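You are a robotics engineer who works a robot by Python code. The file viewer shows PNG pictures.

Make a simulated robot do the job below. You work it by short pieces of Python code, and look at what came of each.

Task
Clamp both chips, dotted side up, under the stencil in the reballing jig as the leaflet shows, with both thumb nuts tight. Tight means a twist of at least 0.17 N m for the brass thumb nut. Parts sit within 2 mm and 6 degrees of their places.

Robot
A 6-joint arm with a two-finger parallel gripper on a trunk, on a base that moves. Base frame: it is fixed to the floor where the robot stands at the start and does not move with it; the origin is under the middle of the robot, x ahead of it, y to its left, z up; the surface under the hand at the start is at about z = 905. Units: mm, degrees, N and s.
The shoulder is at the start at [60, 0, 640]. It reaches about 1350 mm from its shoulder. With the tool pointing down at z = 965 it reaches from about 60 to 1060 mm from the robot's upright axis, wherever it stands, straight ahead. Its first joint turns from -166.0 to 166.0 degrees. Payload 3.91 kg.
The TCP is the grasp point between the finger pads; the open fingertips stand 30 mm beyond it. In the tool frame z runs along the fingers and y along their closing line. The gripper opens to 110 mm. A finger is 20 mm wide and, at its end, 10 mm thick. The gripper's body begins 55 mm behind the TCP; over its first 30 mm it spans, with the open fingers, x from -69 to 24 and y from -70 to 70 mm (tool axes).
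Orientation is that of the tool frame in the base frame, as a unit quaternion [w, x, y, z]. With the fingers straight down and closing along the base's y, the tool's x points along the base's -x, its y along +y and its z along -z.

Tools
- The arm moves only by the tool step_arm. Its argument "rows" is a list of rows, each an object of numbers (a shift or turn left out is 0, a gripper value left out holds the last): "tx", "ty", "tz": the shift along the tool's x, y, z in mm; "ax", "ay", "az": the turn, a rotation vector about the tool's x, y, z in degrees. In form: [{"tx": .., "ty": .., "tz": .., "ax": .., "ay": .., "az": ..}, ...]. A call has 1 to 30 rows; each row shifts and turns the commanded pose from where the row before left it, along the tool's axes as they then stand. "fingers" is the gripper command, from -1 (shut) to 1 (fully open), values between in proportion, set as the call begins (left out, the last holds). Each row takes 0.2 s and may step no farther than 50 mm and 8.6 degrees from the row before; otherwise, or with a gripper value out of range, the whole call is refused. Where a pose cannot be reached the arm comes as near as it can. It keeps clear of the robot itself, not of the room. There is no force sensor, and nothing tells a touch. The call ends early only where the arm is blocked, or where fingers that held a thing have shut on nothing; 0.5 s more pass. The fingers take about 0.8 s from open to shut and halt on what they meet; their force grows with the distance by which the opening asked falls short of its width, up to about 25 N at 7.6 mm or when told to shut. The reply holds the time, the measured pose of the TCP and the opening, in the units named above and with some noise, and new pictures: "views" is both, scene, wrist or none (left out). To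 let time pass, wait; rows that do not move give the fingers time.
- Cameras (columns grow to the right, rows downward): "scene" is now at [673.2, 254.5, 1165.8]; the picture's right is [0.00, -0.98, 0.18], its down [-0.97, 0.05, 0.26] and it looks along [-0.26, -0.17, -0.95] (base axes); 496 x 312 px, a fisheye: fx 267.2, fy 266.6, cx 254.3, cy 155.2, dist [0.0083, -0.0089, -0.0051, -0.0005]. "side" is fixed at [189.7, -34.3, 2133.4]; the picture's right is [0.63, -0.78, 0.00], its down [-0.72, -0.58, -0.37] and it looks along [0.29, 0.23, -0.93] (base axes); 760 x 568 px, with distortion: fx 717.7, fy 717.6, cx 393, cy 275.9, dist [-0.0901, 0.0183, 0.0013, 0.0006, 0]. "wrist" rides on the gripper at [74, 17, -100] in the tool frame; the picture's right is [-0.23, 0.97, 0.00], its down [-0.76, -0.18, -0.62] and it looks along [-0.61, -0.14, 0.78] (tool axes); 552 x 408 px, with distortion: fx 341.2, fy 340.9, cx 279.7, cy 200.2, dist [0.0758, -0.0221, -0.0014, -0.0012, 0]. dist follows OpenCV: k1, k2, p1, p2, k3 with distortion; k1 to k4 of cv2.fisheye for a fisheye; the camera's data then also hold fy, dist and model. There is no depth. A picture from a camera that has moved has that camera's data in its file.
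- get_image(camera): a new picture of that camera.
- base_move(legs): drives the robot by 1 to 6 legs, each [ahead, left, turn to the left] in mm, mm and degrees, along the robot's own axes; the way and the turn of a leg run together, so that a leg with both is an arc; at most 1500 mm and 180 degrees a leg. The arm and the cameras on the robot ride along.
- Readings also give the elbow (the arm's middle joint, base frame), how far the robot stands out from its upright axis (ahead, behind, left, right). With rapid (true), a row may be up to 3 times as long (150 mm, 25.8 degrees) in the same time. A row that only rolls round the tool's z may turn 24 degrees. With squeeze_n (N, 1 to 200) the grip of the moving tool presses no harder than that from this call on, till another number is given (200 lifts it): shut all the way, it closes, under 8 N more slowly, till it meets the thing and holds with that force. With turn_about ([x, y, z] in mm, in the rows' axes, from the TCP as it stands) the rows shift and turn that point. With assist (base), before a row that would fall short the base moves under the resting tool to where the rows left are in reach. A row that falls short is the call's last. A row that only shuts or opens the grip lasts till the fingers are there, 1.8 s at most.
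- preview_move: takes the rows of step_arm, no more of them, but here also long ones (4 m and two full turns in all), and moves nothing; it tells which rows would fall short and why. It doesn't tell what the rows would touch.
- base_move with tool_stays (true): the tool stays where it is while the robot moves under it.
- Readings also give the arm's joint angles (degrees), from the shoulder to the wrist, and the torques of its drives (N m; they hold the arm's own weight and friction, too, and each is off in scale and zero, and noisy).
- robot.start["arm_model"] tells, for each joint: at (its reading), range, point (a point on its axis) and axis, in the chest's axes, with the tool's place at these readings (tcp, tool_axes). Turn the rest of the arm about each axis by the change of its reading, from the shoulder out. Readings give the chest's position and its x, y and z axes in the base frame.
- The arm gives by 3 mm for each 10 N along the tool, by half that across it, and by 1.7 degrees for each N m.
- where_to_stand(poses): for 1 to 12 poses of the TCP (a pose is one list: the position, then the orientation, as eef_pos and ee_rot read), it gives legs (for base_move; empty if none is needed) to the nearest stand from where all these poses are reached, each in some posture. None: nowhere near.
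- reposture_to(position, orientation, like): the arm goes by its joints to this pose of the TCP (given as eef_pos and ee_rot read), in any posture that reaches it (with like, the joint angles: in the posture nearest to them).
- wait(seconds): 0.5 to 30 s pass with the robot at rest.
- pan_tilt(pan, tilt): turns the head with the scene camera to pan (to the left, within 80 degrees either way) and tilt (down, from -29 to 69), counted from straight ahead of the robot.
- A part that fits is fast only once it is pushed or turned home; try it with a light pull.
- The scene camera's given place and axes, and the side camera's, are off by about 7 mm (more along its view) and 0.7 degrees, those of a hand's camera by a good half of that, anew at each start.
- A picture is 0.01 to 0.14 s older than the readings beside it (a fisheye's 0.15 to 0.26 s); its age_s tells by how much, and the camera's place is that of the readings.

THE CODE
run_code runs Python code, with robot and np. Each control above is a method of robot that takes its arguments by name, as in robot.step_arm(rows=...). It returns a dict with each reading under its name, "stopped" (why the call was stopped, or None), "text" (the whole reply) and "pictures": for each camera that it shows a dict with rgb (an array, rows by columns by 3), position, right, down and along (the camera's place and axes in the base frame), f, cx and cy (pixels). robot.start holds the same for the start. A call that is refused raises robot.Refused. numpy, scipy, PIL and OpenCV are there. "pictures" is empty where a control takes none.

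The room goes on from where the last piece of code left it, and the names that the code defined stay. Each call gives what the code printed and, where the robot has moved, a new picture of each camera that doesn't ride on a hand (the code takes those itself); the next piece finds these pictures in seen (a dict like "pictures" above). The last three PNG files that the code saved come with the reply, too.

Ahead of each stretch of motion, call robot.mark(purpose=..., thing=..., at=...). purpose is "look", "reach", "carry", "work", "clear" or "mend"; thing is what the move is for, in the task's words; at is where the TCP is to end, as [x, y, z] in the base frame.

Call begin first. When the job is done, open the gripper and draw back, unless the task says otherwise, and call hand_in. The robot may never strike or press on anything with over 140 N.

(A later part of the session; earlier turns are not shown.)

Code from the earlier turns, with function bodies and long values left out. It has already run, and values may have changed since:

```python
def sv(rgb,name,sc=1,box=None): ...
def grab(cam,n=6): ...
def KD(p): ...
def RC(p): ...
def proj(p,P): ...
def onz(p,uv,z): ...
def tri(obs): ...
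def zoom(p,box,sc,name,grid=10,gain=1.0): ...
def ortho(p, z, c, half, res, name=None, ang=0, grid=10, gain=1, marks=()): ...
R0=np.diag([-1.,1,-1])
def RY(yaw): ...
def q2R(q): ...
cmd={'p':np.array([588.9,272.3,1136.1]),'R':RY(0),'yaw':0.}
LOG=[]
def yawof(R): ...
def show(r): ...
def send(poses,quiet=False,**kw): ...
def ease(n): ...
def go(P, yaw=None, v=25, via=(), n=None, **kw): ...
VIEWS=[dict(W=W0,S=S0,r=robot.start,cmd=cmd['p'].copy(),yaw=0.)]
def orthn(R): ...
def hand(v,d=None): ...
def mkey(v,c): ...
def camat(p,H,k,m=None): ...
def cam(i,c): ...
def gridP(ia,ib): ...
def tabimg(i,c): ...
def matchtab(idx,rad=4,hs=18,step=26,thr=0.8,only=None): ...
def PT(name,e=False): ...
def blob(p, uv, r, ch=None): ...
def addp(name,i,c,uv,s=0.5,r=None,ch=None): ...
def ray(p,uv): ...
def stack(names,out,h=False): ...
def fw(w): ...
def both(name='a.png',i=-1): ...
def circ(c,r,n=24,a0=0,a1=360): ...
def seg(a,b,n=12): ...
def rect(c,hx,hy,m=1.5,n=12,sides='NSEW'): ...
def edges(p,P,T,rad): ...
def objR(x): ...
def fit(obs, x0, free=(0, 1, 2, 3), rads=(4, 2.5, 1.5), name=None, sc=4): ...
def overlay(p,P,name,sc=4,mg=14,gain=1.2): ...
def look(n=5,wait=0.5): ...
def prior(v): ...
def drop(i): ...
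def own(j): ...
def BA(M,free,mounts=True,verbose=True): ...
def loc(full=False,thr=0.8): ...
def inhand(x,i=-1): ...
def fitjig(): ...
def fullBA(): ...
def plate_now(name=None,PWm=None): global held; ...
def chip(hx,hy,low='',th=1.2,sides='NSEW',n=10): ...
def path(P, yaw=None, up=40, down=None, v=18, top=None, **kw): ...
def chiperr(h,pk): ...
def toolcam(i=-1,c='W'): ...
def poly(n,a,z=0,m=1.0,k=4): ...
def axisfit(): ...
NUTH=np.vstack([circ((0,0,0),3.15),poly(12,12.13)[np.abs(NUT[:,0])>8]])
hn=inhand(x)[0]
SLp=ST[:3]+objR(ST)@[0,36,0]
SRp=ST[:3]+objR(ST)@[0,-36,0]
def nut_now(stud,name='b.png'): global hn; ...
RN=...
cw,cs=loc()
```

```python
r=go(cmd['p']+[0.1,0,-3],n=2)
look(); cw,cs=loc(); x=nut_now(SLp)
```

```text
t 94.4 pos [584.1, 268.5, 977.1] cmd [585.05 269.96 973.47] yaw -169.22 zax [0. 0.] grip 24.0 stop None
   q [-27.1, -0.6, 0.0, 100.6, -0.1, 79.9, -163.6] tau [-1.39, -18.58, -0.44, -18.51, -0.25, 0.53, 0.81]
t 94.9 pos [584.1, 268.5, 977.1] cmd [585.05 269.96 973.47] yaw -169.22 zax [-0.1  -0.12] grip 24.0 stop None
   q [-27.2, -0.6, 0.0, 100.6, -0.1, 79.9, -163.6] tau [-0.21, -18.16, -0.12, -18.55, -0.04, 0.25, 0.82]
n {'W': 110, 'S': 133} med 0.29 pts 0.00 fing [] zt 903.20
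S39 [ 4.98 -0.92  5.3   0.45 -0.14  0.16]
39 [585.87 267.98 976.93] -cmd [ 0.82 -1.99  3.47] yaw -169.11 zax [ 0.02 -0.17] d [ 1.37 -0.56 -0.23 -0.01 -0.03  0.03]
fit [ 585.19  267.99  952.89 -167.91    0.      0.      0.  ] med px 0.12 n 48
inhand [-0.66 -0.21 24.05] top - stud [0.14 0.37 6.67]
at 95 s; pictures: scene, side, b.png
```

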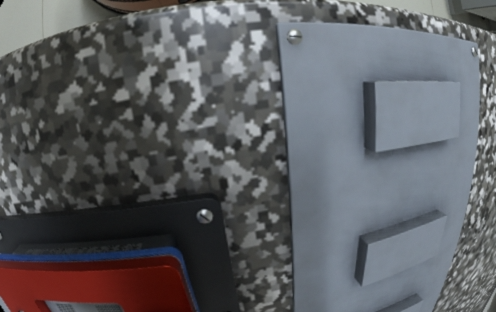

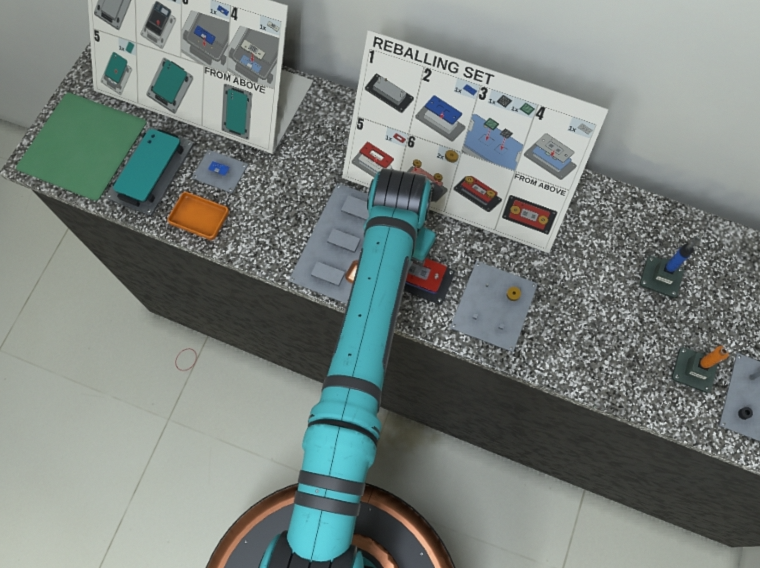

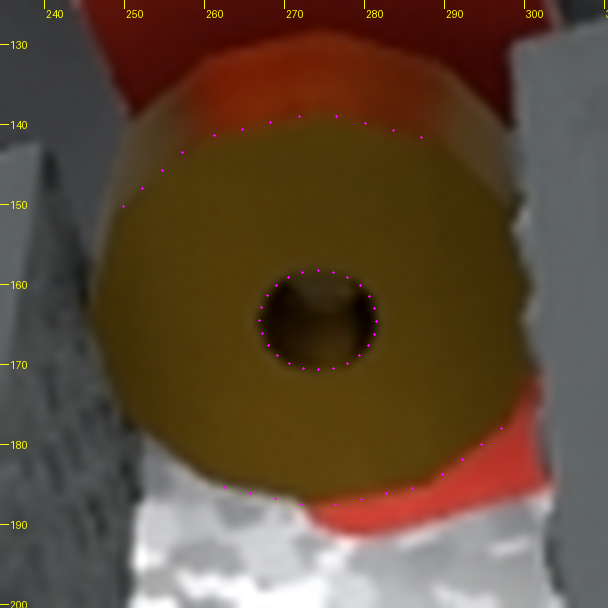

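```python
def roll(d,step=23.5,**kw):
    n=int(np.ceil(abs(d)/step+0.9)) if abs(d)>2*step else int(np.ceil(abs(d)/step))
    w=np.ones(n)
    if abs(d)>2*step: w[0]=w[-1]=0.55
    ys=cmd['yaw']+d*np.cumsum(w)/w.sum()
    r=send([(cmd['p'].copy(),RY(y)) for y in ys],**kw); cmd['yaw']=float(ys[-1]); return r
robot.mark(purpose='work',thing='first brass thumb nut',at=[float(a) for a in cmd['p']])
r=roll(-330)
look(); cw,cs=loc(); x=nut_now(SLp); both()
```

```text
t 98.4 pos [585.6, 267.8, 976.1] cmd [585.05 269.96 973.47] yaw -139.14 zax [ 0.15 -0.07] grip 24.0 stop None
   q [-27.2, -0.7, 0.0, 100.8, -0.1, 79.6, 166.3] tau [0.97, -19.15, 0.11, -19.04, -0.63, 0.84, 0.81]
t 98.9 pos [585.6, 267.8, 976.1] cmd [585.05 269.96 973.47] yaw -139.14 zax [ 0.15 -0.07] grip 24.0 stop None
   q [-27.2, -0.7, 0.0, 100.8, -0.1, 79.6, 166.3] tau [0.71, -20.1, -0.06, -18.74, -0.76, 0.73, 0.83]
n {'W': 35, 'S': 153} med 0.34 pts 0.00 fing [] zt 903.20
S40 [ 4.25 -0.14  5.17  0.5  -0.17  0.16]
40 [585.6  268.31 975.65] -cmd [ 0.55 -1.65  2.19] yaw -139.04 zax [ 0.27 -0.03] d [ 0.5   0.19 -0.29 -0.04 -0.07  0.02]
fit [ 584.94  267.97  951.6  -138.33    0.      0.      0.  ] med px 0.10 n 48
inhand [-0.8  -0.25 24.05] top - stud [-0.11  0.35  5.38]
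at 99 s; pictures: scene, side, b.png, a.png
```

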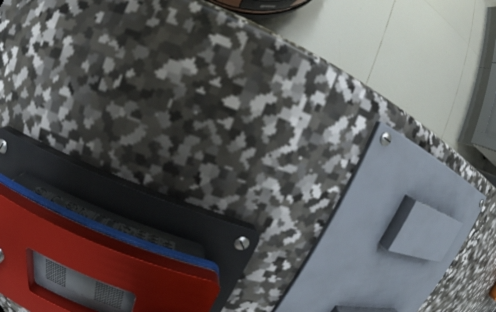

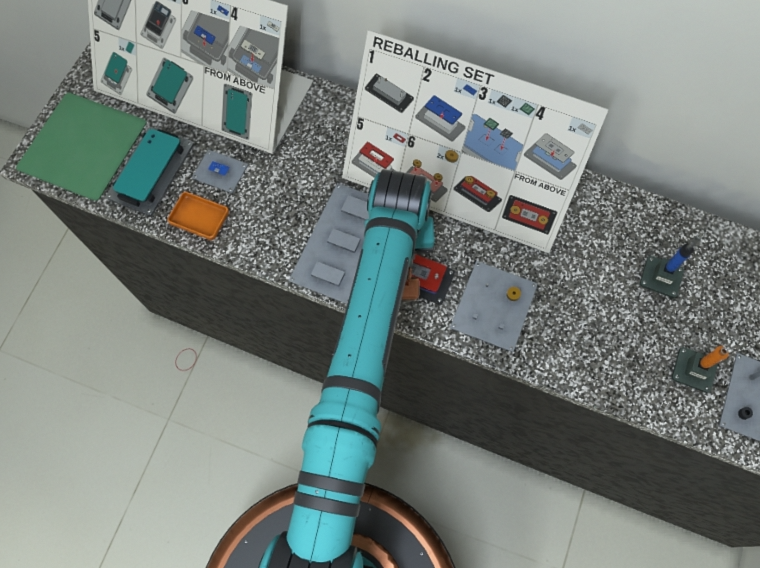

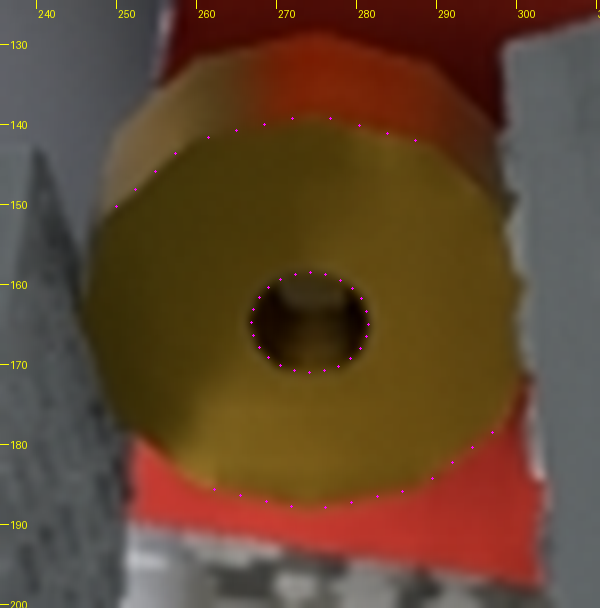

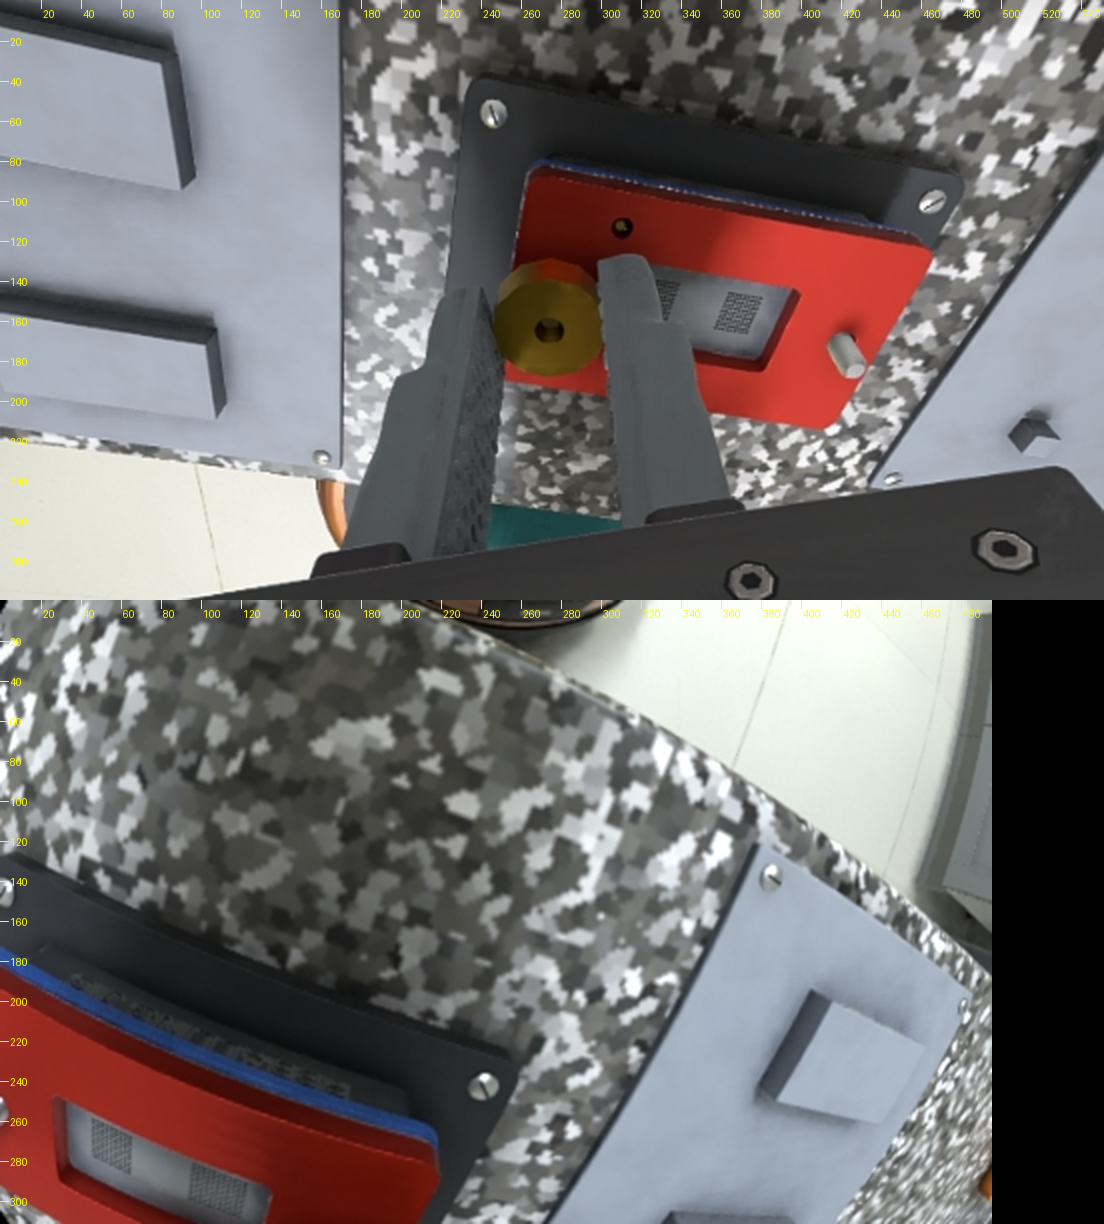

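```python
def roll(d,dz=0.,dxy=(0,0),step=23.9,**kw):
    s=np.sign(d); a=abs(d)
    if a<=16.8: ds=np.full(int(np.ceil(a/8.4)),a/np.ceil(a/8.4))
    else: n=int(np.ceil((a-16.8)/step)); ds=np.r_[8.4,np.full(n,(a-16.8)/n),8.4]
    ys=cmd['yaw']+s*np.cumsum(ds); D=np.r_[dxy,dz]
    r=send([(cmd['p']+D*(1 if j==len(ys)-1 else .5),RY(y)) for j,y in enumerate(ys)],**kw); cmd['yaw']=float(ys[-1]); return r
def grip(f,**kw): return send([(cmd['p'],cmd['R'])],fingers=f,quiet=True,**kw)
def regrip(back=330,dz=0.,sq=15):
    for r in (grip(fw(33)),roll(back,dz,quiet=True)): assert not r['stopped']
    r=grip(-1,squeeze_n=sq); show(r); assert 23<r['grip_width']<25.5
regrip(dz=0.4)
r=roll(-330,-1.0)
look(); cw,cs=loc(); hn[2]=23.5; x=nut_now(SLp)
```

```text
t 104.0 pos [585.0, 268.3, 975.1] cmd [585.05 269.96 973.87] yaw -168.75 zax [0. 0.] grip 24.1 stop None
   q [-27.2, -0.7, 0.0, 100.8, -0.1, 79.7, -163.9] tau [0.95, -21.59, -0.16, -22.3, -0.31, 0.31, 0.77]
t 107.6 pos [585.2, 268.1, 974.2] cmd [585.05 269.96 972.87] yaw -138.78 zax [0.11 0.04] grip 24.0 stop None
   q [-27.2, -0.7, 0.0, 101.0, -0.1, 79.5, 166.0] tau [0.09, -21.88, 0.0, -19.72, -0.65, 0.8, 0.68]
t 108.1 pos [585.3, 268.1, 974.2] cmd [585.05 269.96 972.87] yaw -138.89 zax [ 0.04 -0.11] grip 24.0 stop None
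   q [-27.2, -0.7, 0.0, 100.9, -0.2, 79.5, 166.1] tau [-0.44, -19.99, -0.11, -21.26, -0.16, 0.26, 0.75]
n {'W': 33, 'S': 153} med 0.37 pts 0.00 fing [] zt 903.20
S41 [ 4.21 -0.15  5.2   0.49 -0.14  0.16]
41 [585.46 268.23 974.37] -cmd [ 0.41 -1.73  1.5 ] yaw -138.79 zax [ 0.23 -0.11] d [ 0.21 -0.16 -0.04 -0.03 -0.09  0.02]
fit [ 585.05  268.02  950.86 -138.89    0.      0.      0.  ] med px 0.10 n 48
inhand [-0.49 -0.21 23.5 ] top - stud [-0.    0.4   4.64]
at 108 s; pictures: scene, side, b.png
```

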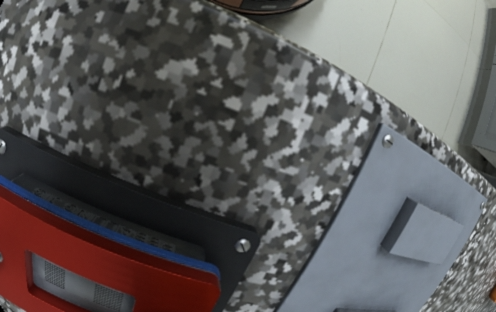

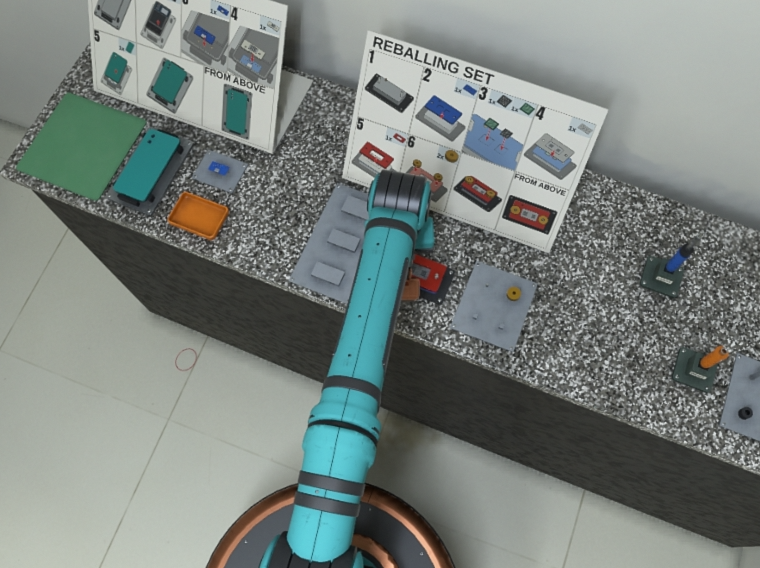

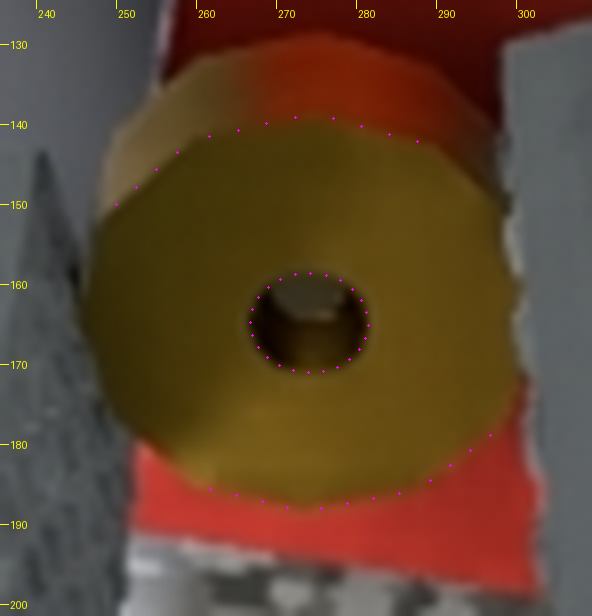

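```python
def nut_z(stud,name='b.png'):
    P,R=hand(VIEWS[-1]); x=fit([(cw,NUTH)],[*(P+R@hn),yawof(R)],(0,1,3),name=name,sc=8)
    d=x[:3]-cw['position']; t=((stud[:2]-x[:2])@d[:2])/(d[:2]@d[:2]); X=x[:3]+t*d
    print('nut top above stud top %.2f'%(X[2]-stud[2]),'in hand',(X-P)@R,'slip %.1f'%(x[3]-yawof(R))); return X
SLq=SLp+[-0.11,0.35,0]
regrip()
r=roll(-330,-0.9)
look(); cw,cs=loc(); x=nut_z(SLq)
T7=np.array([l[2]['joint torques'][6] for l in LOG]); print(T7.mean(),T7.std())
```

```text
t 113.3 pos [584.1, 268.9, 973.6] cmd [585.05 269.96 972.87] yaw -168.86 zax [-0.01  0.11] grip 23.5 stop None
   q [-27.1, -0.7, 0.0, 101.0, 0.0, 79.6, -164.1] tau [0.81, -20.14, 0.06, -20.73, -0.31, 0.21, 0.75]
t 117.0 pos [584.8, 268.5, 974.1] cmd [585.05 269.96 971.97] yaw -139.25 zax [-0.03 -0.25] grip 23.4 stop None
   q [-27.2, -0.6, 0.0, 100.9, -0.3, 79.7, 166.4] tau [-0.82, -19.85, 0.07, -21.35, -0.05, -0.63, 0.82]
t 117.5 pos [584.8, 268.5, 974.1] cmd [585.05 269.96 971.97] yaw -139.25 zax [-0.03 -0.25] grip 23.4 stop None
   q [-27.2, -0.6, 0.0, 100.9, -0.3, 79.7, 166.5] tau [-0.4, -19.32, -0.41, -21.77, -0.17, -0.59, 0.76]
n {'W': 34, 'S': 152} med 0.38 pts 0.00 fing [] zt 903.20
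S42 [ 4.23 -0.14  5.18  0.5  -0.15  0.17]
42 [585.08 267.93 973.79] -cmd [ 0.03 -2.04  1.83] yaw -139.06 zax [ 0.07 -0.32] d [ 0.37 -0.17  0.   -0.08 -0.08  0.07]
fit [ 585.22  268.09  950.29 -139.66    0.      0.      0.  ] med px 0.10 n 48
nut top above stud top 3.60 in hand [-0.02 -0.22 23.97] slip -0.6
0.7825862068965518 0.05039705604523104
at 117 s; pictures: scene, side, b.png
```

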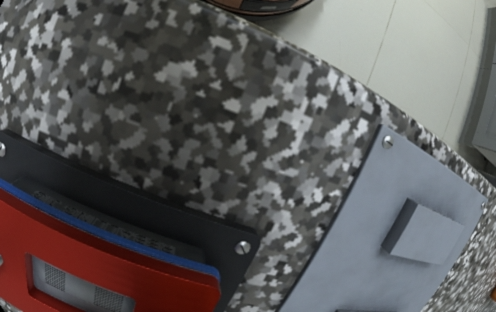

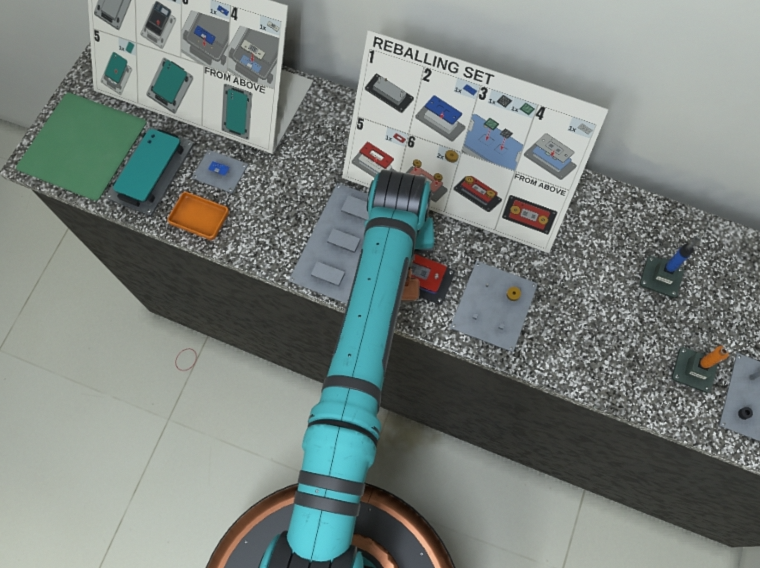

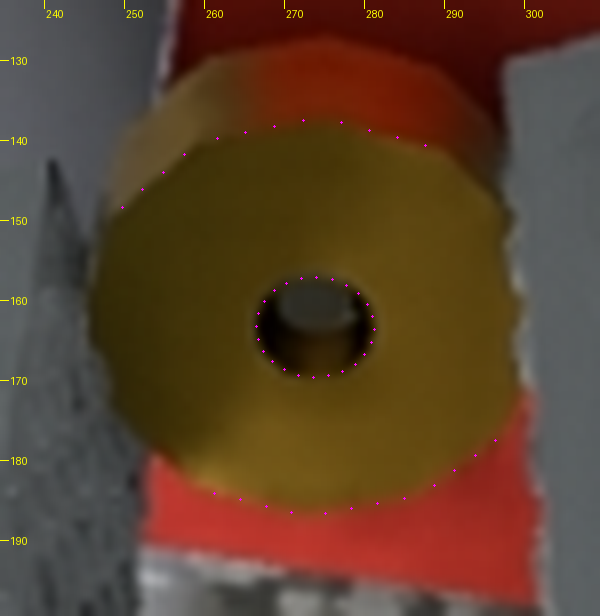

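```python
TB=0.782
def tq(r): return r['joint torques'][6]-TB
regrip()
r=roll(-285,-0.8); print(tq(r))
if tq(r)<0.12: r=roll(-45,-0.1); print(tq(r))
look(); cw,cs=loc(); x=nut_z(SLq)
```

```text
t 122.6 pos [585.1, 268.8, 974.2] cmd [585.05 269.96 971.97] yaw -168.98 zax [0.11 0.01] grip 23.6 stop None
   q [-27.2, -0.7, 0.0, 101.0, -0.1, 79.4, -163.8] tau [0.74, -19.64, -0.31, -20.74, -0.22, 0.28, 0.73]
t 125.9 pos [584.7, 268.3, 973.1] cmd [585.05 269.96 971.17] yaw -94.13 zax [ 0.16 -0.01] grip 23.4 stop None
   q [-27.2, -0.8, 0.0, 101.1, -0.1, 79.2, 121.4] tau [-0.96, -21.26, -0.11, -19.58, -0.06, 1.37, 0.83]
0.04799999999999993
t 127.1 pos [584.7, 268.4, 972.9] cmd [585.05 269.96 971.07] yaw -139.14 zax [0.11 0.04] grip 23.4 stop None
   q [-27.2, -0.7, 0.0, 101.1, -0.1, 79.3, 166.3] tau [0.7, -20.35, 0.14, -19.18, -0.41, 1.17, 0.84]
0.05799999999999994
t 127.6 pos [584.7, 268.4, 972.9] cmd [585.05 269.96 971.07] yaw -139.14 zax [0.11 0.04] grip 23.4 stop None
   q [-27.2, -0.7, 0.0, 101.1, -0.1, 79.3, 166.3] tau [0.29, -21.51, 0.24, -19.56, -0.36, 0.86, 0.74]
n {'W': 32, 'S': 144} med 0.36 pts 0.00 fing [] zt 903.20
S43 [ 4.24 -0.18  5.18  0.47 -0.17  0.16]
43 [585.51 268.19 972.93] -cmd [ 0.46 -1.77  1.86] yaw -139.06 zax [ 0.2  -0.03] d [ 0.41 -0.25 -0.08 -0.07 -0.05  0.01]
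fit [ 585.24  268.11  949.43 -136.26    0.      0.      0.  ] med px 0.14 n 47
nut top above stud top 2.70 in hand [-0.63 -0.26 24.01] slip 2.8
at 128 s; pictures: scene, side, b.png
```

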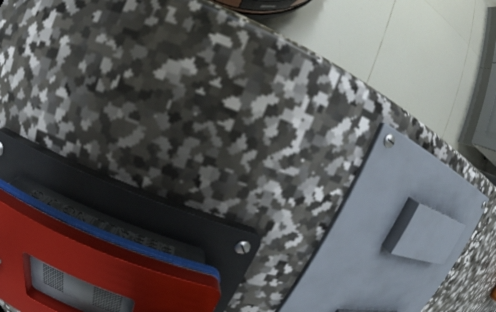

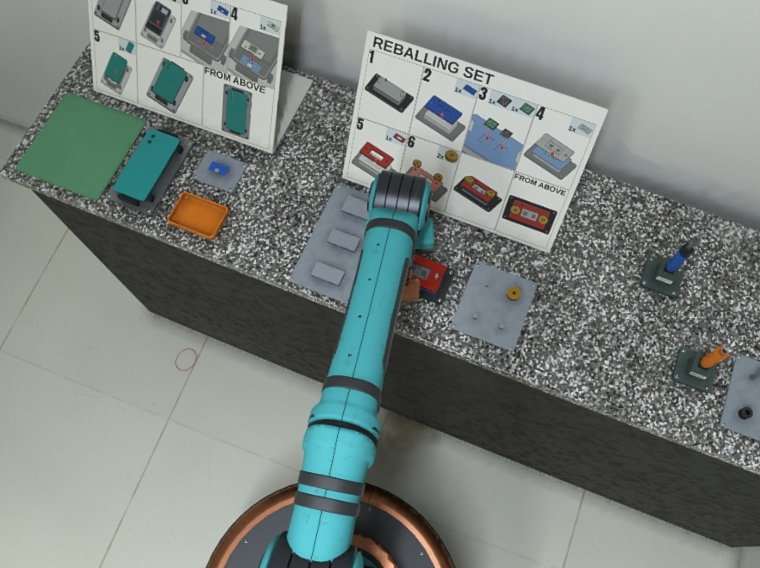

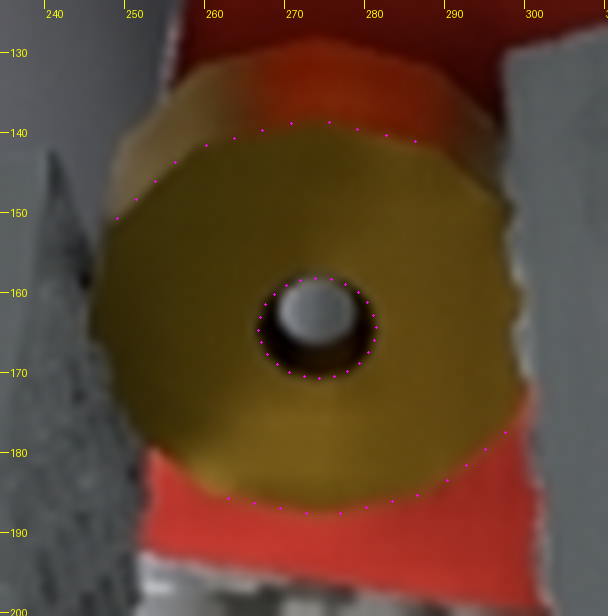

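```python
regrip(210)
def tighten(first=30,step=16,ymin=-141,goal=0.24):
    d=first
    while cmd['yaw']-d>=ymin:
        r=roll(-d,quiet=True); t=tq(r); print('yaw %.0f meas %.2f twist %.2f grip %.1f'%(cmd['yaw'],yawof(q2R(r['ee_rot'])),t,r['grip_width']))
        if r['stopped']: break
        if t>0.15:
            ts=[tq(robot.wait(seconds=0.5)) for i in range(2)]; print('   held',np.round(ts,2)); t=np.mean(ts+[t])
            if t>0.15: break
        d=step
tighten()
look(); cw,cs=loc(); x=nut_z(SLq)
```

```text
t 131.9 pos [584.6, 269.1, 972.3] cmd [585.05 269.96 971.07] yaw 71.29 zax [ 0.16 -0.03] grip 23.3 stop None
   q [-27.2, -0.7, 0.0, 101.2, -0.2, 79.2, -44.0] tau [-0.03, -23.42, -0.26, -20.71, 0.0, 0.72, 0.75]
yaw 41 meas 41.22 twist -0.05 grip 23.3
yaw 25 meas 25.07 twist -0.15 grip 23.2
yaw 9 meas 8.95 twist 0.04 grip 23.2
yaw -7 meas -7.11 twist -0.02 grip 23.2
yaw -23 meas -22.84 twist 0.05 grip 23.2
yaw -39 meas -39.01 twist 0.07 grip 23.2
yaw -55 meas -54.77 twist 0.15 grip 23.2
yaw -71 meas -70.78 twist 0.20 grip 23.7
   held [0.12 0.13]
yaw -87 meas -86.68 twist 0.08 grip 24.0
yaw -103 meas -102.91 twist 0.14 grip 23.4
yaw -119 meas -118.82 twist 0.12 grip 24.3
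yaw -135 meas -134.82 twist -0.20 grip 23.0
t 144.7 pos [585.5, 268.4, 972.4] cmd [585.05 269.96 971.07] yaw -134.72 zax [-0.21 -0.09] grip 23.0 stop None
   q [-27.1, -0.5, 0.0, 101.0, 0.0, 79.7, 161.9] tau [0.18, -19.92, -0.18, -20.61, -0.1, -0.04, 0.72]
n {'W': 41, 'S': 126} med 0.41 pts 0.00 fing [] zt 903.20
S44 [ 4.1  -0.18  5.19  0.45 -0.17  0.17]
44 [585.57 268.12 972.8 ] -cmd [ 0.52 -1.84  1.74] yaw -134.74 zax [-0.16 -0.06] d [ 0.12  0.03 -0.19 -0.01 -0.08 -0.02]
fit [ 585.31  268.17  949.3  -129.8     0.      0.      0.  ] med px 0.10 n 44
nut top above stud top 2.43 in hand [-0.49 -0.3  24.15] slip 4.9
at 145 s; pictures: scene, side, b.png
```

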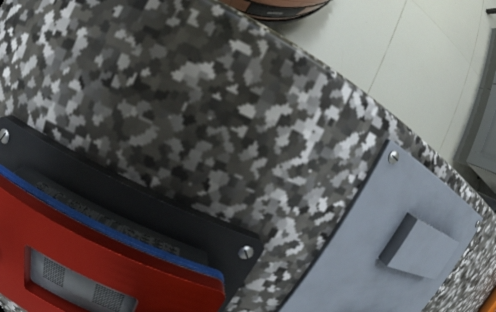

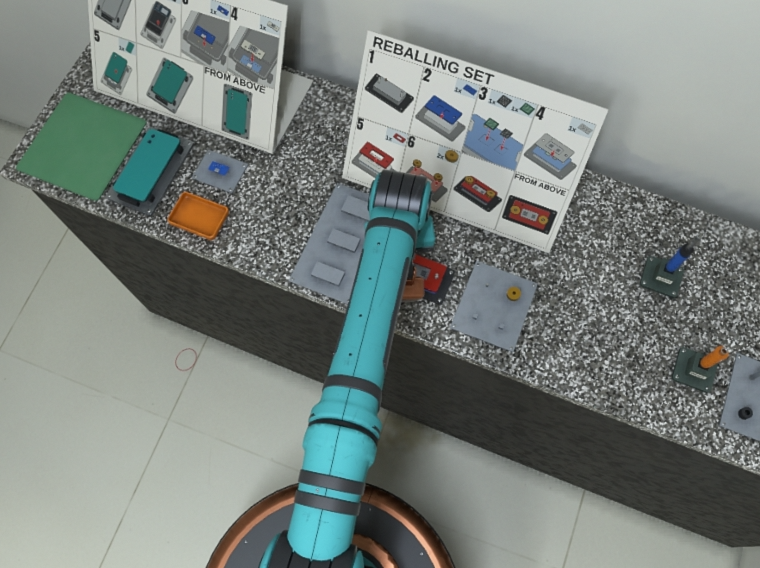

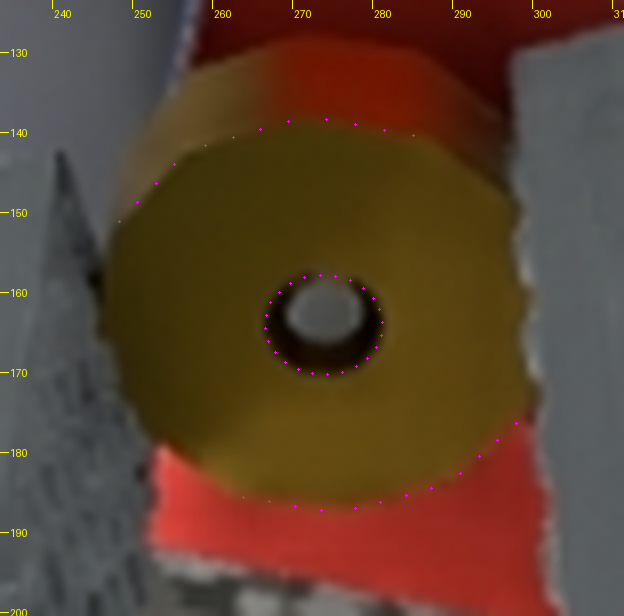

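```python
def nut_yaw(r,y0):
    p=camat(grab('wrist',2),(np.zeros(3),R0),'W'); best=[]
    import io,contextlib
    with contextlib.redirect_stdout(io.StringIO()):
        x=fit([(p,circ((0,0,0),3.15))],[0.5,-0.3,-24,0],(0,1))
        sc=[]
        for a in np.arange(0,30,3.):
            R=objR([0,0,0,a,0,0]); m=poly(12,12.13,m=0.3,k=8); P=x[:3]+m[:,:3]@R.T; k=np.abs(P[:,1])<10
            e,n,ok=edges(p,P[k],(m[:,3:]@R.T)[k],2); d=((proj(p,P[k])-e)*n).sum(1)[ok]; sc.append(np.mean(np.minimum(np.abs(d-np.median(d)),.7)))
        a=3.*np.argmin(sc); m=poly(12,12.13,m=0.8,k=6); m=m[np.abs((m[:,:3]@objR([0,0,0,a,0,0]).T)[:,1])<10]
        x=fit([(p,m)],[*x[:3],a],(0,1,3),rads=(1.5,1.2))
    y=x[3]+yawof(q2R(r['ee_rot'])); return y0+(y-y0+15)%30-15
regrip(95.2,sq=200)
ny=nut_yaw(LOG[-1][2],-39.8); print(ny)
for i in range(3):
    r=roll(-8,quiet=True); ny=nut_yaw(r,ny-4); print('yaw %.1f meas %.2f nut %.1f twist %.2f grip %.1f'%(cmd['yaw'],yawof(q2R(r['ee_rot'])),ny,tq(r),r['grip_width']))
    if tq(r)>0.3 or ny-cmd['yaw']>4: break
print(np.round([tq(robot.wait(seconds=0.5)) for i in range(4)],2))
zoom(grab('wrist',3),(235,115,315,200),8,'b.png',10,gain=1.5);
```

```text
t 147.7 pos [585.3, 267.8, 971.2] cmd [585.05 269.96 971.07] yaw -39.62 zax [ 0.11 -0.04] grip 23.6 stop None
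   q [-27.1, -0.6, 0.0, 101.1, -0.1, 79.3, 66.8] tau [-0.04, -22.15, 0.16, -22.06, -0.44, 0.19, 0.75]
-39.82147740070003
yaw -47.8 meas -47.29 nut -55.0 twist 0.15 grip 23.9
yaw -55.8 meas -55.28 nut -69.0 twist -0.05 grip 23.7
yaw -63.8 meas -63.44 nut -67.6 twist 0.05 grip 23.0
[0.07 0.13 0.09 0.02]
at 152 s; pictures: scene, side, b.png
```

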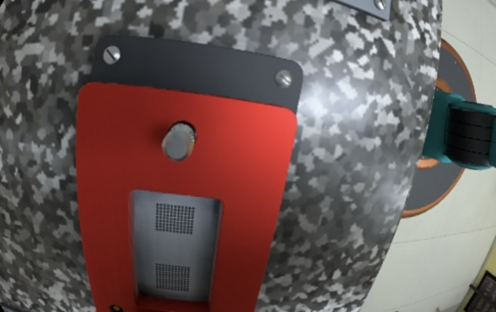

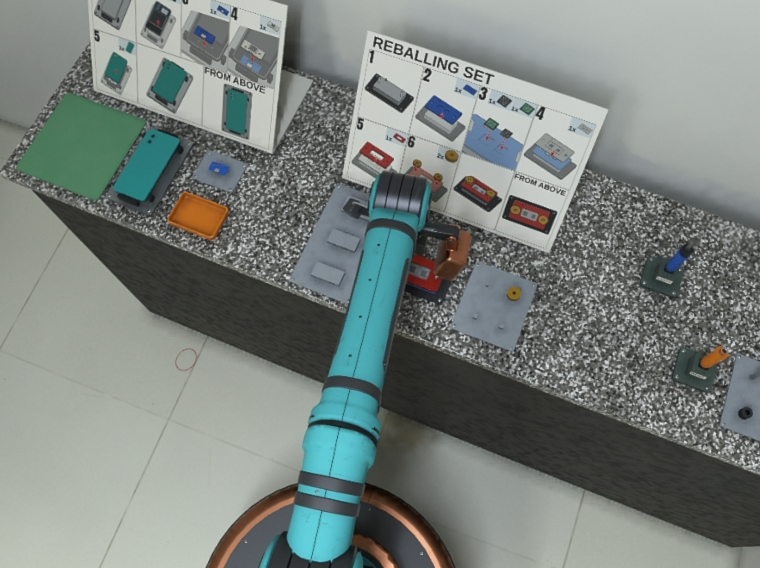

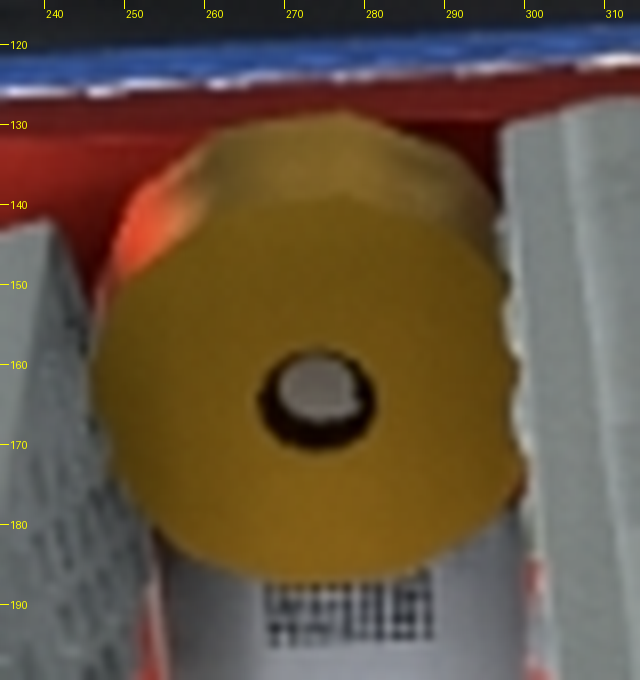

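```python
def creep(d,n,**kw):
    ys=cmd['yaw']+d*np.arange(1,n+1)/n
    r=send([(cmd['p'].copy(),RY(y)) for y in ys],quiet=True,**kw); cmd['yaw']=float(ys[-1])
    print('yaw %.2f meas %.2f twist %.2f grip %.1f'%(cmd['yaw'],yawof(q2R(r['ee_rot'])),tq(r),r['grip_width']),r['joint torques']); return r
r=creep(-1.6,4)
for i in range(3):
    r=robot.wait(seconds=0.5); print('meas %.2f twist %.2f'%(yawof(q2R(r['ee_rot'])),tq(r)))
zoom(grab('wrist',3),(235,115,315,200),8,'b.png',10,gain=1.5);
```

```text
yaw -65.40 meas -65.09 twist -0.00 grip 22.9 [1.5, -21.13, 0.1, -19.73, -0.59, 0.95, 0.78]
meas -65.09 twist 0.13
meas -65.25 twist 0.07
meas -65.25 twist 0.04
at 154 s; pictures: scene, side, b.png
```

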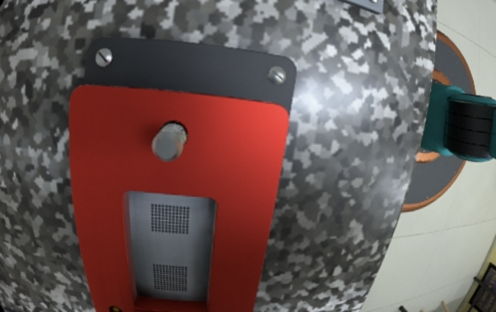

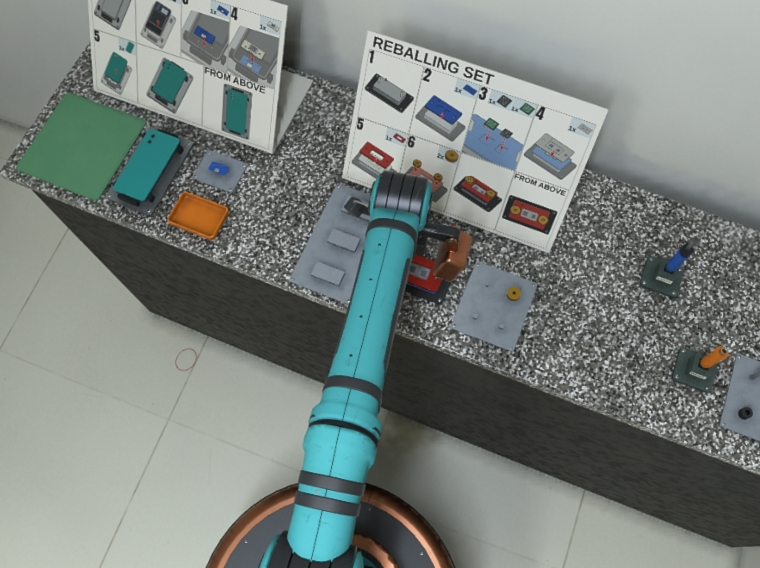

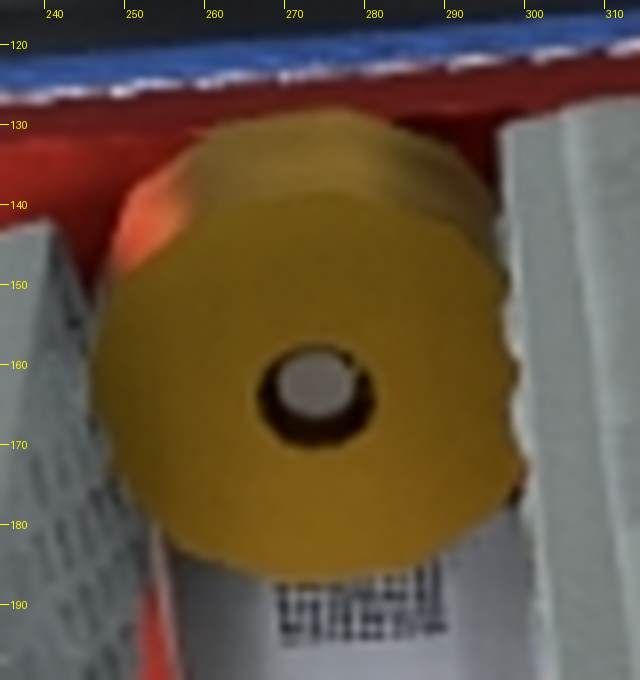

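```python
def nutview(r,name):
    p=camat(grab('wrist',3),(np.zeros(3),RY(yawof(q2R(r['ee_rot'])))),'W')
    c=RY(yawof(q2R(r['ee_rot'])))@[-0.5,-.3,24]
    o=ortho(p,-24,c,17,0.08,name,ang=0,grid=50,gain=1.7); return o
nutview(r,'t0.bmp')
for i in range(3):
    r=creep(-4,5); print('   held %.2f'%tq(robot.wait(seconds=0.5))); nutview(r,'t%d.bmp'%(i+1))
    if tq(r)>0.3: break
stack(['t%d.bmp'%j for j in range(i+2)],'a.png',True)
```

```text
yaw -69.40 meas -69.06 twist 0.33 grip 22.9 [1.01, -21.86, -0.05, -19.63, -0.37, 1.53, 1.11]
   held 0.20
at 156 s; pictures: scene, side, a.png
```

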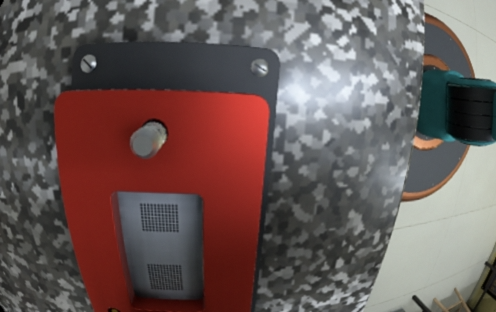

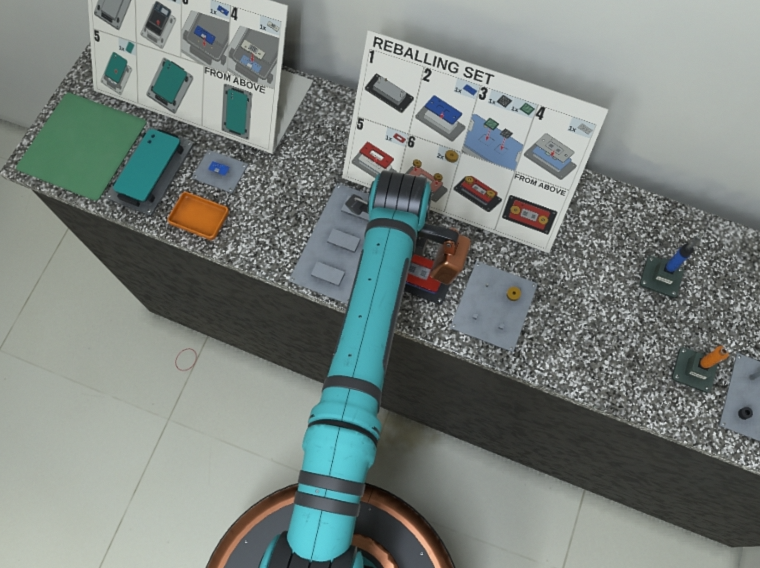

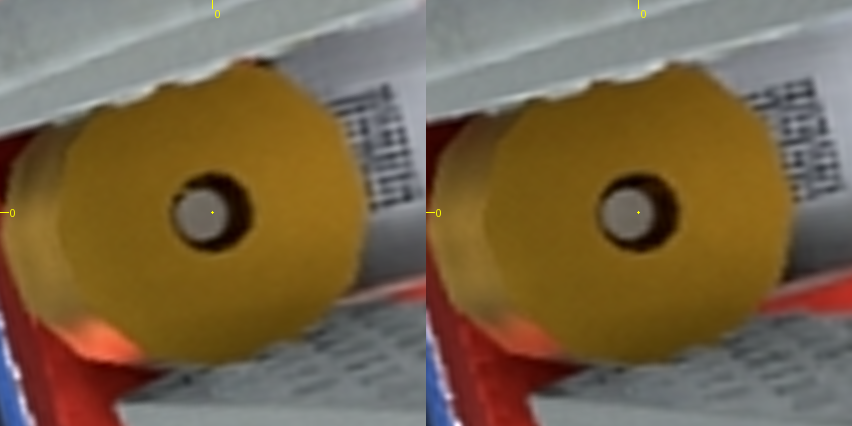

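```python
r=creep(-3,4); ts=[tq(r)]+[tq(robot.wait(seconds=0.5)) for i in range(2)]; print(np.round(ts,2)); nutview(r,'t0.bmp')
if ts[0]>0.24:
    robot.mark(purpose='clear',thing='first brass thumb nut',at=[float(a) for a in cmd['p']])
    r=grip(fw(34)); look(); cw,cs=loc(); nutview(r,'t1.bmp'); stack(['t0.bmp','t1.bmp'],'a.png',True)
    xL=fit([(cw,np.vstack([circ((0,0,0),3.15),poly(12,12.13)]))],[*SLq[:2],948.65,-69.8],(0,1,3),name='b.png',sc=8)
```

```text
yaw -72.40 meas -71.45 twist 0.21 grip 22.9 [0.65, -21.46, 0.07, -22.68, -0.36, 0.19, 0.99]
[0.21 0.22 0.24]
at 158 s; pictures: scene, side
```

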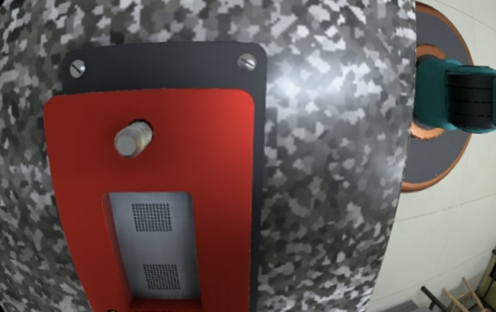

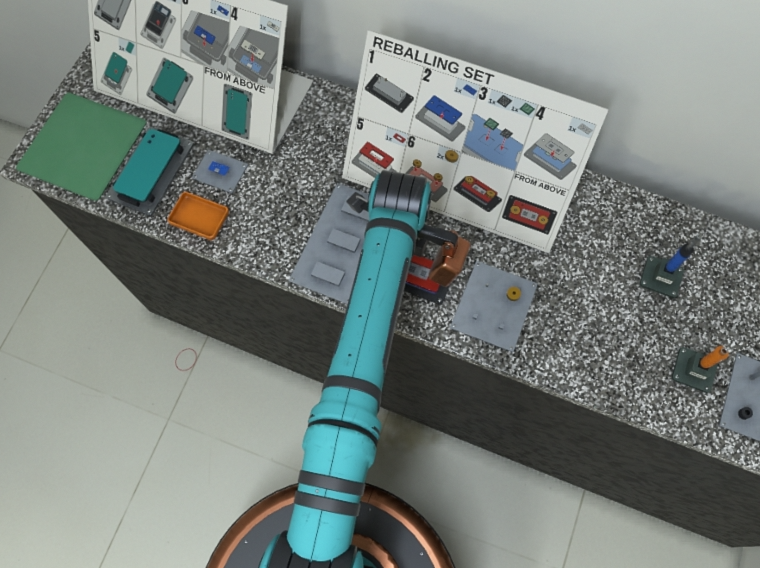

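```python
import io,contextlib
def nut_yaw(r,y0,p=None,name=None,z=-24.1):
    p=camat(p or grab('wrist',3),(np.zeros(3),R0),'W'); hy=yawof(q2R(r['ee_rot']))
    with contextlib.redirect_stdout(io.StringIO()):
        x=fit([(p,circ((0,0,0),3.15))],[0.5,-0.3,z,0],(0,1))
    out=[]
    # radial outline: far top edge, near top edge, near bottom edge
    for a0,a1,dz in((-55,35,0),(135,240,0),(135,225,-9)):
        t=np.radians(np.arange(a0,a1,1.)); N=np.c_[np.cos(t),np.sin(t),0*t]; P=x[:3]+[0,0,dz]+12.3*N
        e,n,ok=edges(p,P,np.c_[-N[:,1],N[:,0],0*t],2.0)
        if ok.sum()<30: continue
        Q=onz(p,e[ok],z+dz)-x[:3]; rr=np.hypot(Q[:,0],Q[:,1]); th=np.arctan2(Q[:,1],Q[:,0])
        A=np.c_[np.cos(12*th),np.sin(12*th),np.cos(th),np.sin(th),th*0+1]; c=np.linalg.lstsq(A,rr,rcond=None)[0]
        y=np.degrees(np.arctan2(c[1],c[0]))/12+15+hy; out.append((round(y0+(y-y0+15)%30-15,1),round(np.hypot(*c[:2]),2),round(np.std(A@c-rr),2)))
    return np.array(out)
print(nut_yaw(r,-69.8)); print(nut_yaw(VIEWS[44]['r'],-69.8,VIEWS[44]['W'])); print(nut_yaw(VIEWS[43]['r'],-139,VIEWS[43]['W']))
```

```text
[[-67.6    0.13   0.31]
 [-71.3    0.23   0.13]
 [-72.6    0.16   0.08]]
[[-66.5    0.14   0.11]
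 [-69.4    0.17   0.11]
 [-66.7    0.21   0.12]]
[[-137.1     0.17    0.06]
 [-138.2     0.21    0.1 ]
 [-134.5     0.16    0.15]]
at 158 s; pictures: none, as the robot has not moved
```

```python
for i in range(2):
    r=creep(-3.5,4); ts=[tq(r),tq(robot.wait(seconds=0.5))]; ny=nut_yaw(r,-72); print(np.round(ts,2),ny.tolist())
    if np.mean(ts)>0.32 or np.median(ny[:,0])-cmd['yaw']>4.5: break
```

```text
yaw -75.90 meas -75.30 twist 0.28 grip 23.0 [-0.96, -21.59, 0.14, -23.07, 0.22, 0.02, 1.06]
[0.28 0.32] [[-69.2, 0.12, 0.3], [-74.6, 0.23, 0.13], [-73.7, 0.14, 0.13]]
yaw -79.40 meas -78.55 twist 0.20 grip 23.1 [0.58, -19.84, -0.23, -21.1, -0.47, 0.28, 0.98]
[0.2  0.25] [[-75.4, 0.11, 0.27], [-76.4, 0.25, 0.18], [-77.1, 0.16, 0.06]]
at 161 s; pictures: scene, side
```

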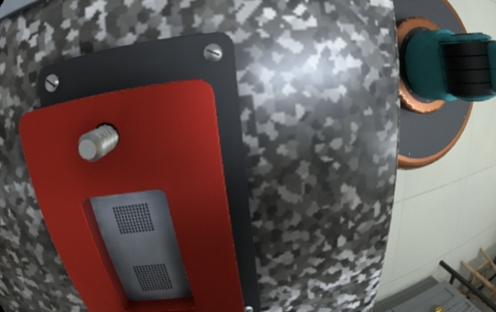

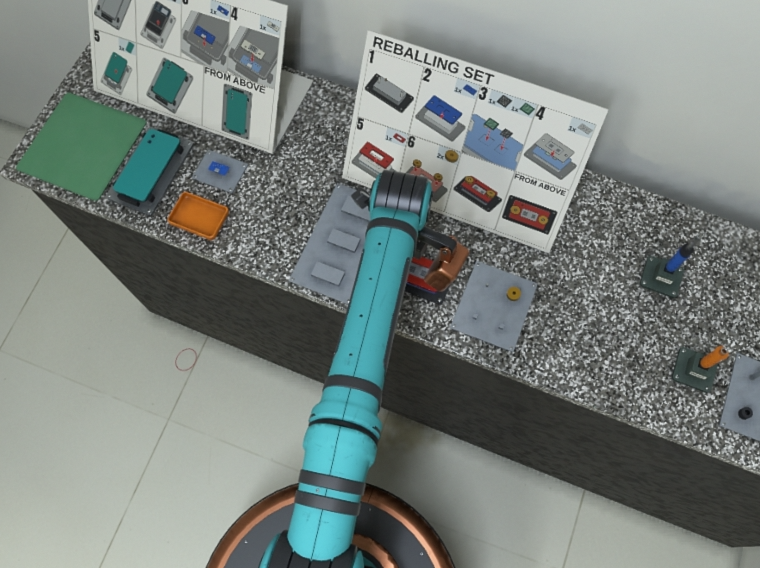

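```python
r=creep(-8,8); ts=[tq(r)]+[tq(robot.wait(seconds=0.5)) for i in range(2)]; ny=nut_yaw(r,-80); print(np.round(ts,2),ny.tolist())
```

```text
yaw -87.40 meas -86.92 twist 0.05 grip 23.9 [0.32, -21.77, -0.51, -21.96, -0.29, 0.26, 0.83]
[0.05 0.29 0.19] [[-77.5, 0.21, 0.2], [-78.5, 0.17, 0.15], [-77.1, 0.17, 0.05]]
at 164 s; pictures: scene, side
```

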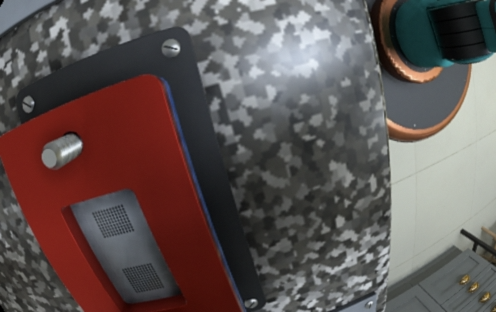

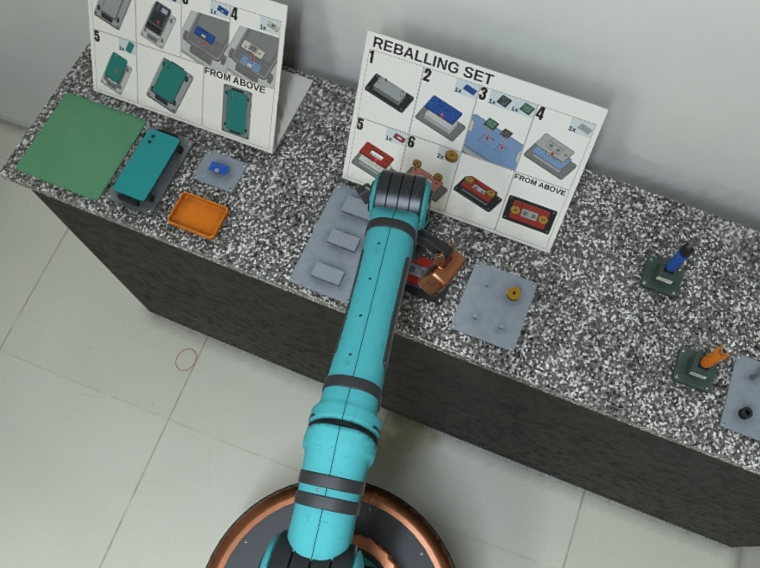

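```python
robot.mark(purpose='clear',thing='first brass thumb nut',at=[float(a) for a in cmd['p']])
r=grip(fw(34)); look(); cw,cs=loc(); print(nut_yaw(r,-78).tolist()); nut_z(SLq)
xL=fit([(cw,np.vstack([circ((0,0,0),3.15),poly(12,12.13)]))],[*SLq[:2],948.65,-77.5],(0,1,3),name='b.png',sc=8)
fit([(cs,circ((0,0,0),2.05))],[*SRp,0],(0,1,6),rads=(3,2,1.5),name='a.png',sc=10); print(SRp)
```

```text
t 165.6 pos [584.9, 267.0, 971.4] cmd [585.05 269.96 971.07] yaw -87.16 zax [-0.32 -0.17] grip 33.6 stop None
   q [-27.1, -0.5, 0.0, 100.9, -0.1, 79.8, 114.2] tau [-0.77, -20.82, 0.32, -20.74, -0.33, 0.18, 0.83]
n {'W': 193, 'S': 111} med 0.31 pts 0.00 fing [] zt 903.20
S45 [ 2.44 -0.11  5.25  0.5  -0.16  0.12]
45 [585.46 267.94 973.02] -cmd [ 0.41 -2.02  1.95] yaw -86.99 zax [-0.25 -0.16] d [ 0.26  0.43  0.46 -0.02 -0.04  0.03]
[[-76.8, 0.17, 0.23], [-79.6, 0.17, 0.18], [-78.1, 0.17, 0.06]]
fit [585.17 268.5  949.52 -80.18   0.     0.     0.  ] med px 0.21 n 45
nut top above stud top 2.41 in hand [ 0.09 -0.3  24.39] slip 6.8
fit [585.07 267.95 948.65 -77.41   0.     0.     0.  ] med px 0.11 n 71
fit [605.93 199.19 946.22   0.     0.     0.     0.03] med px 0.07 n 24
[605.34 198.54 946.22]
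at 166 s; pictures: scene, side, b.png, a.png
```

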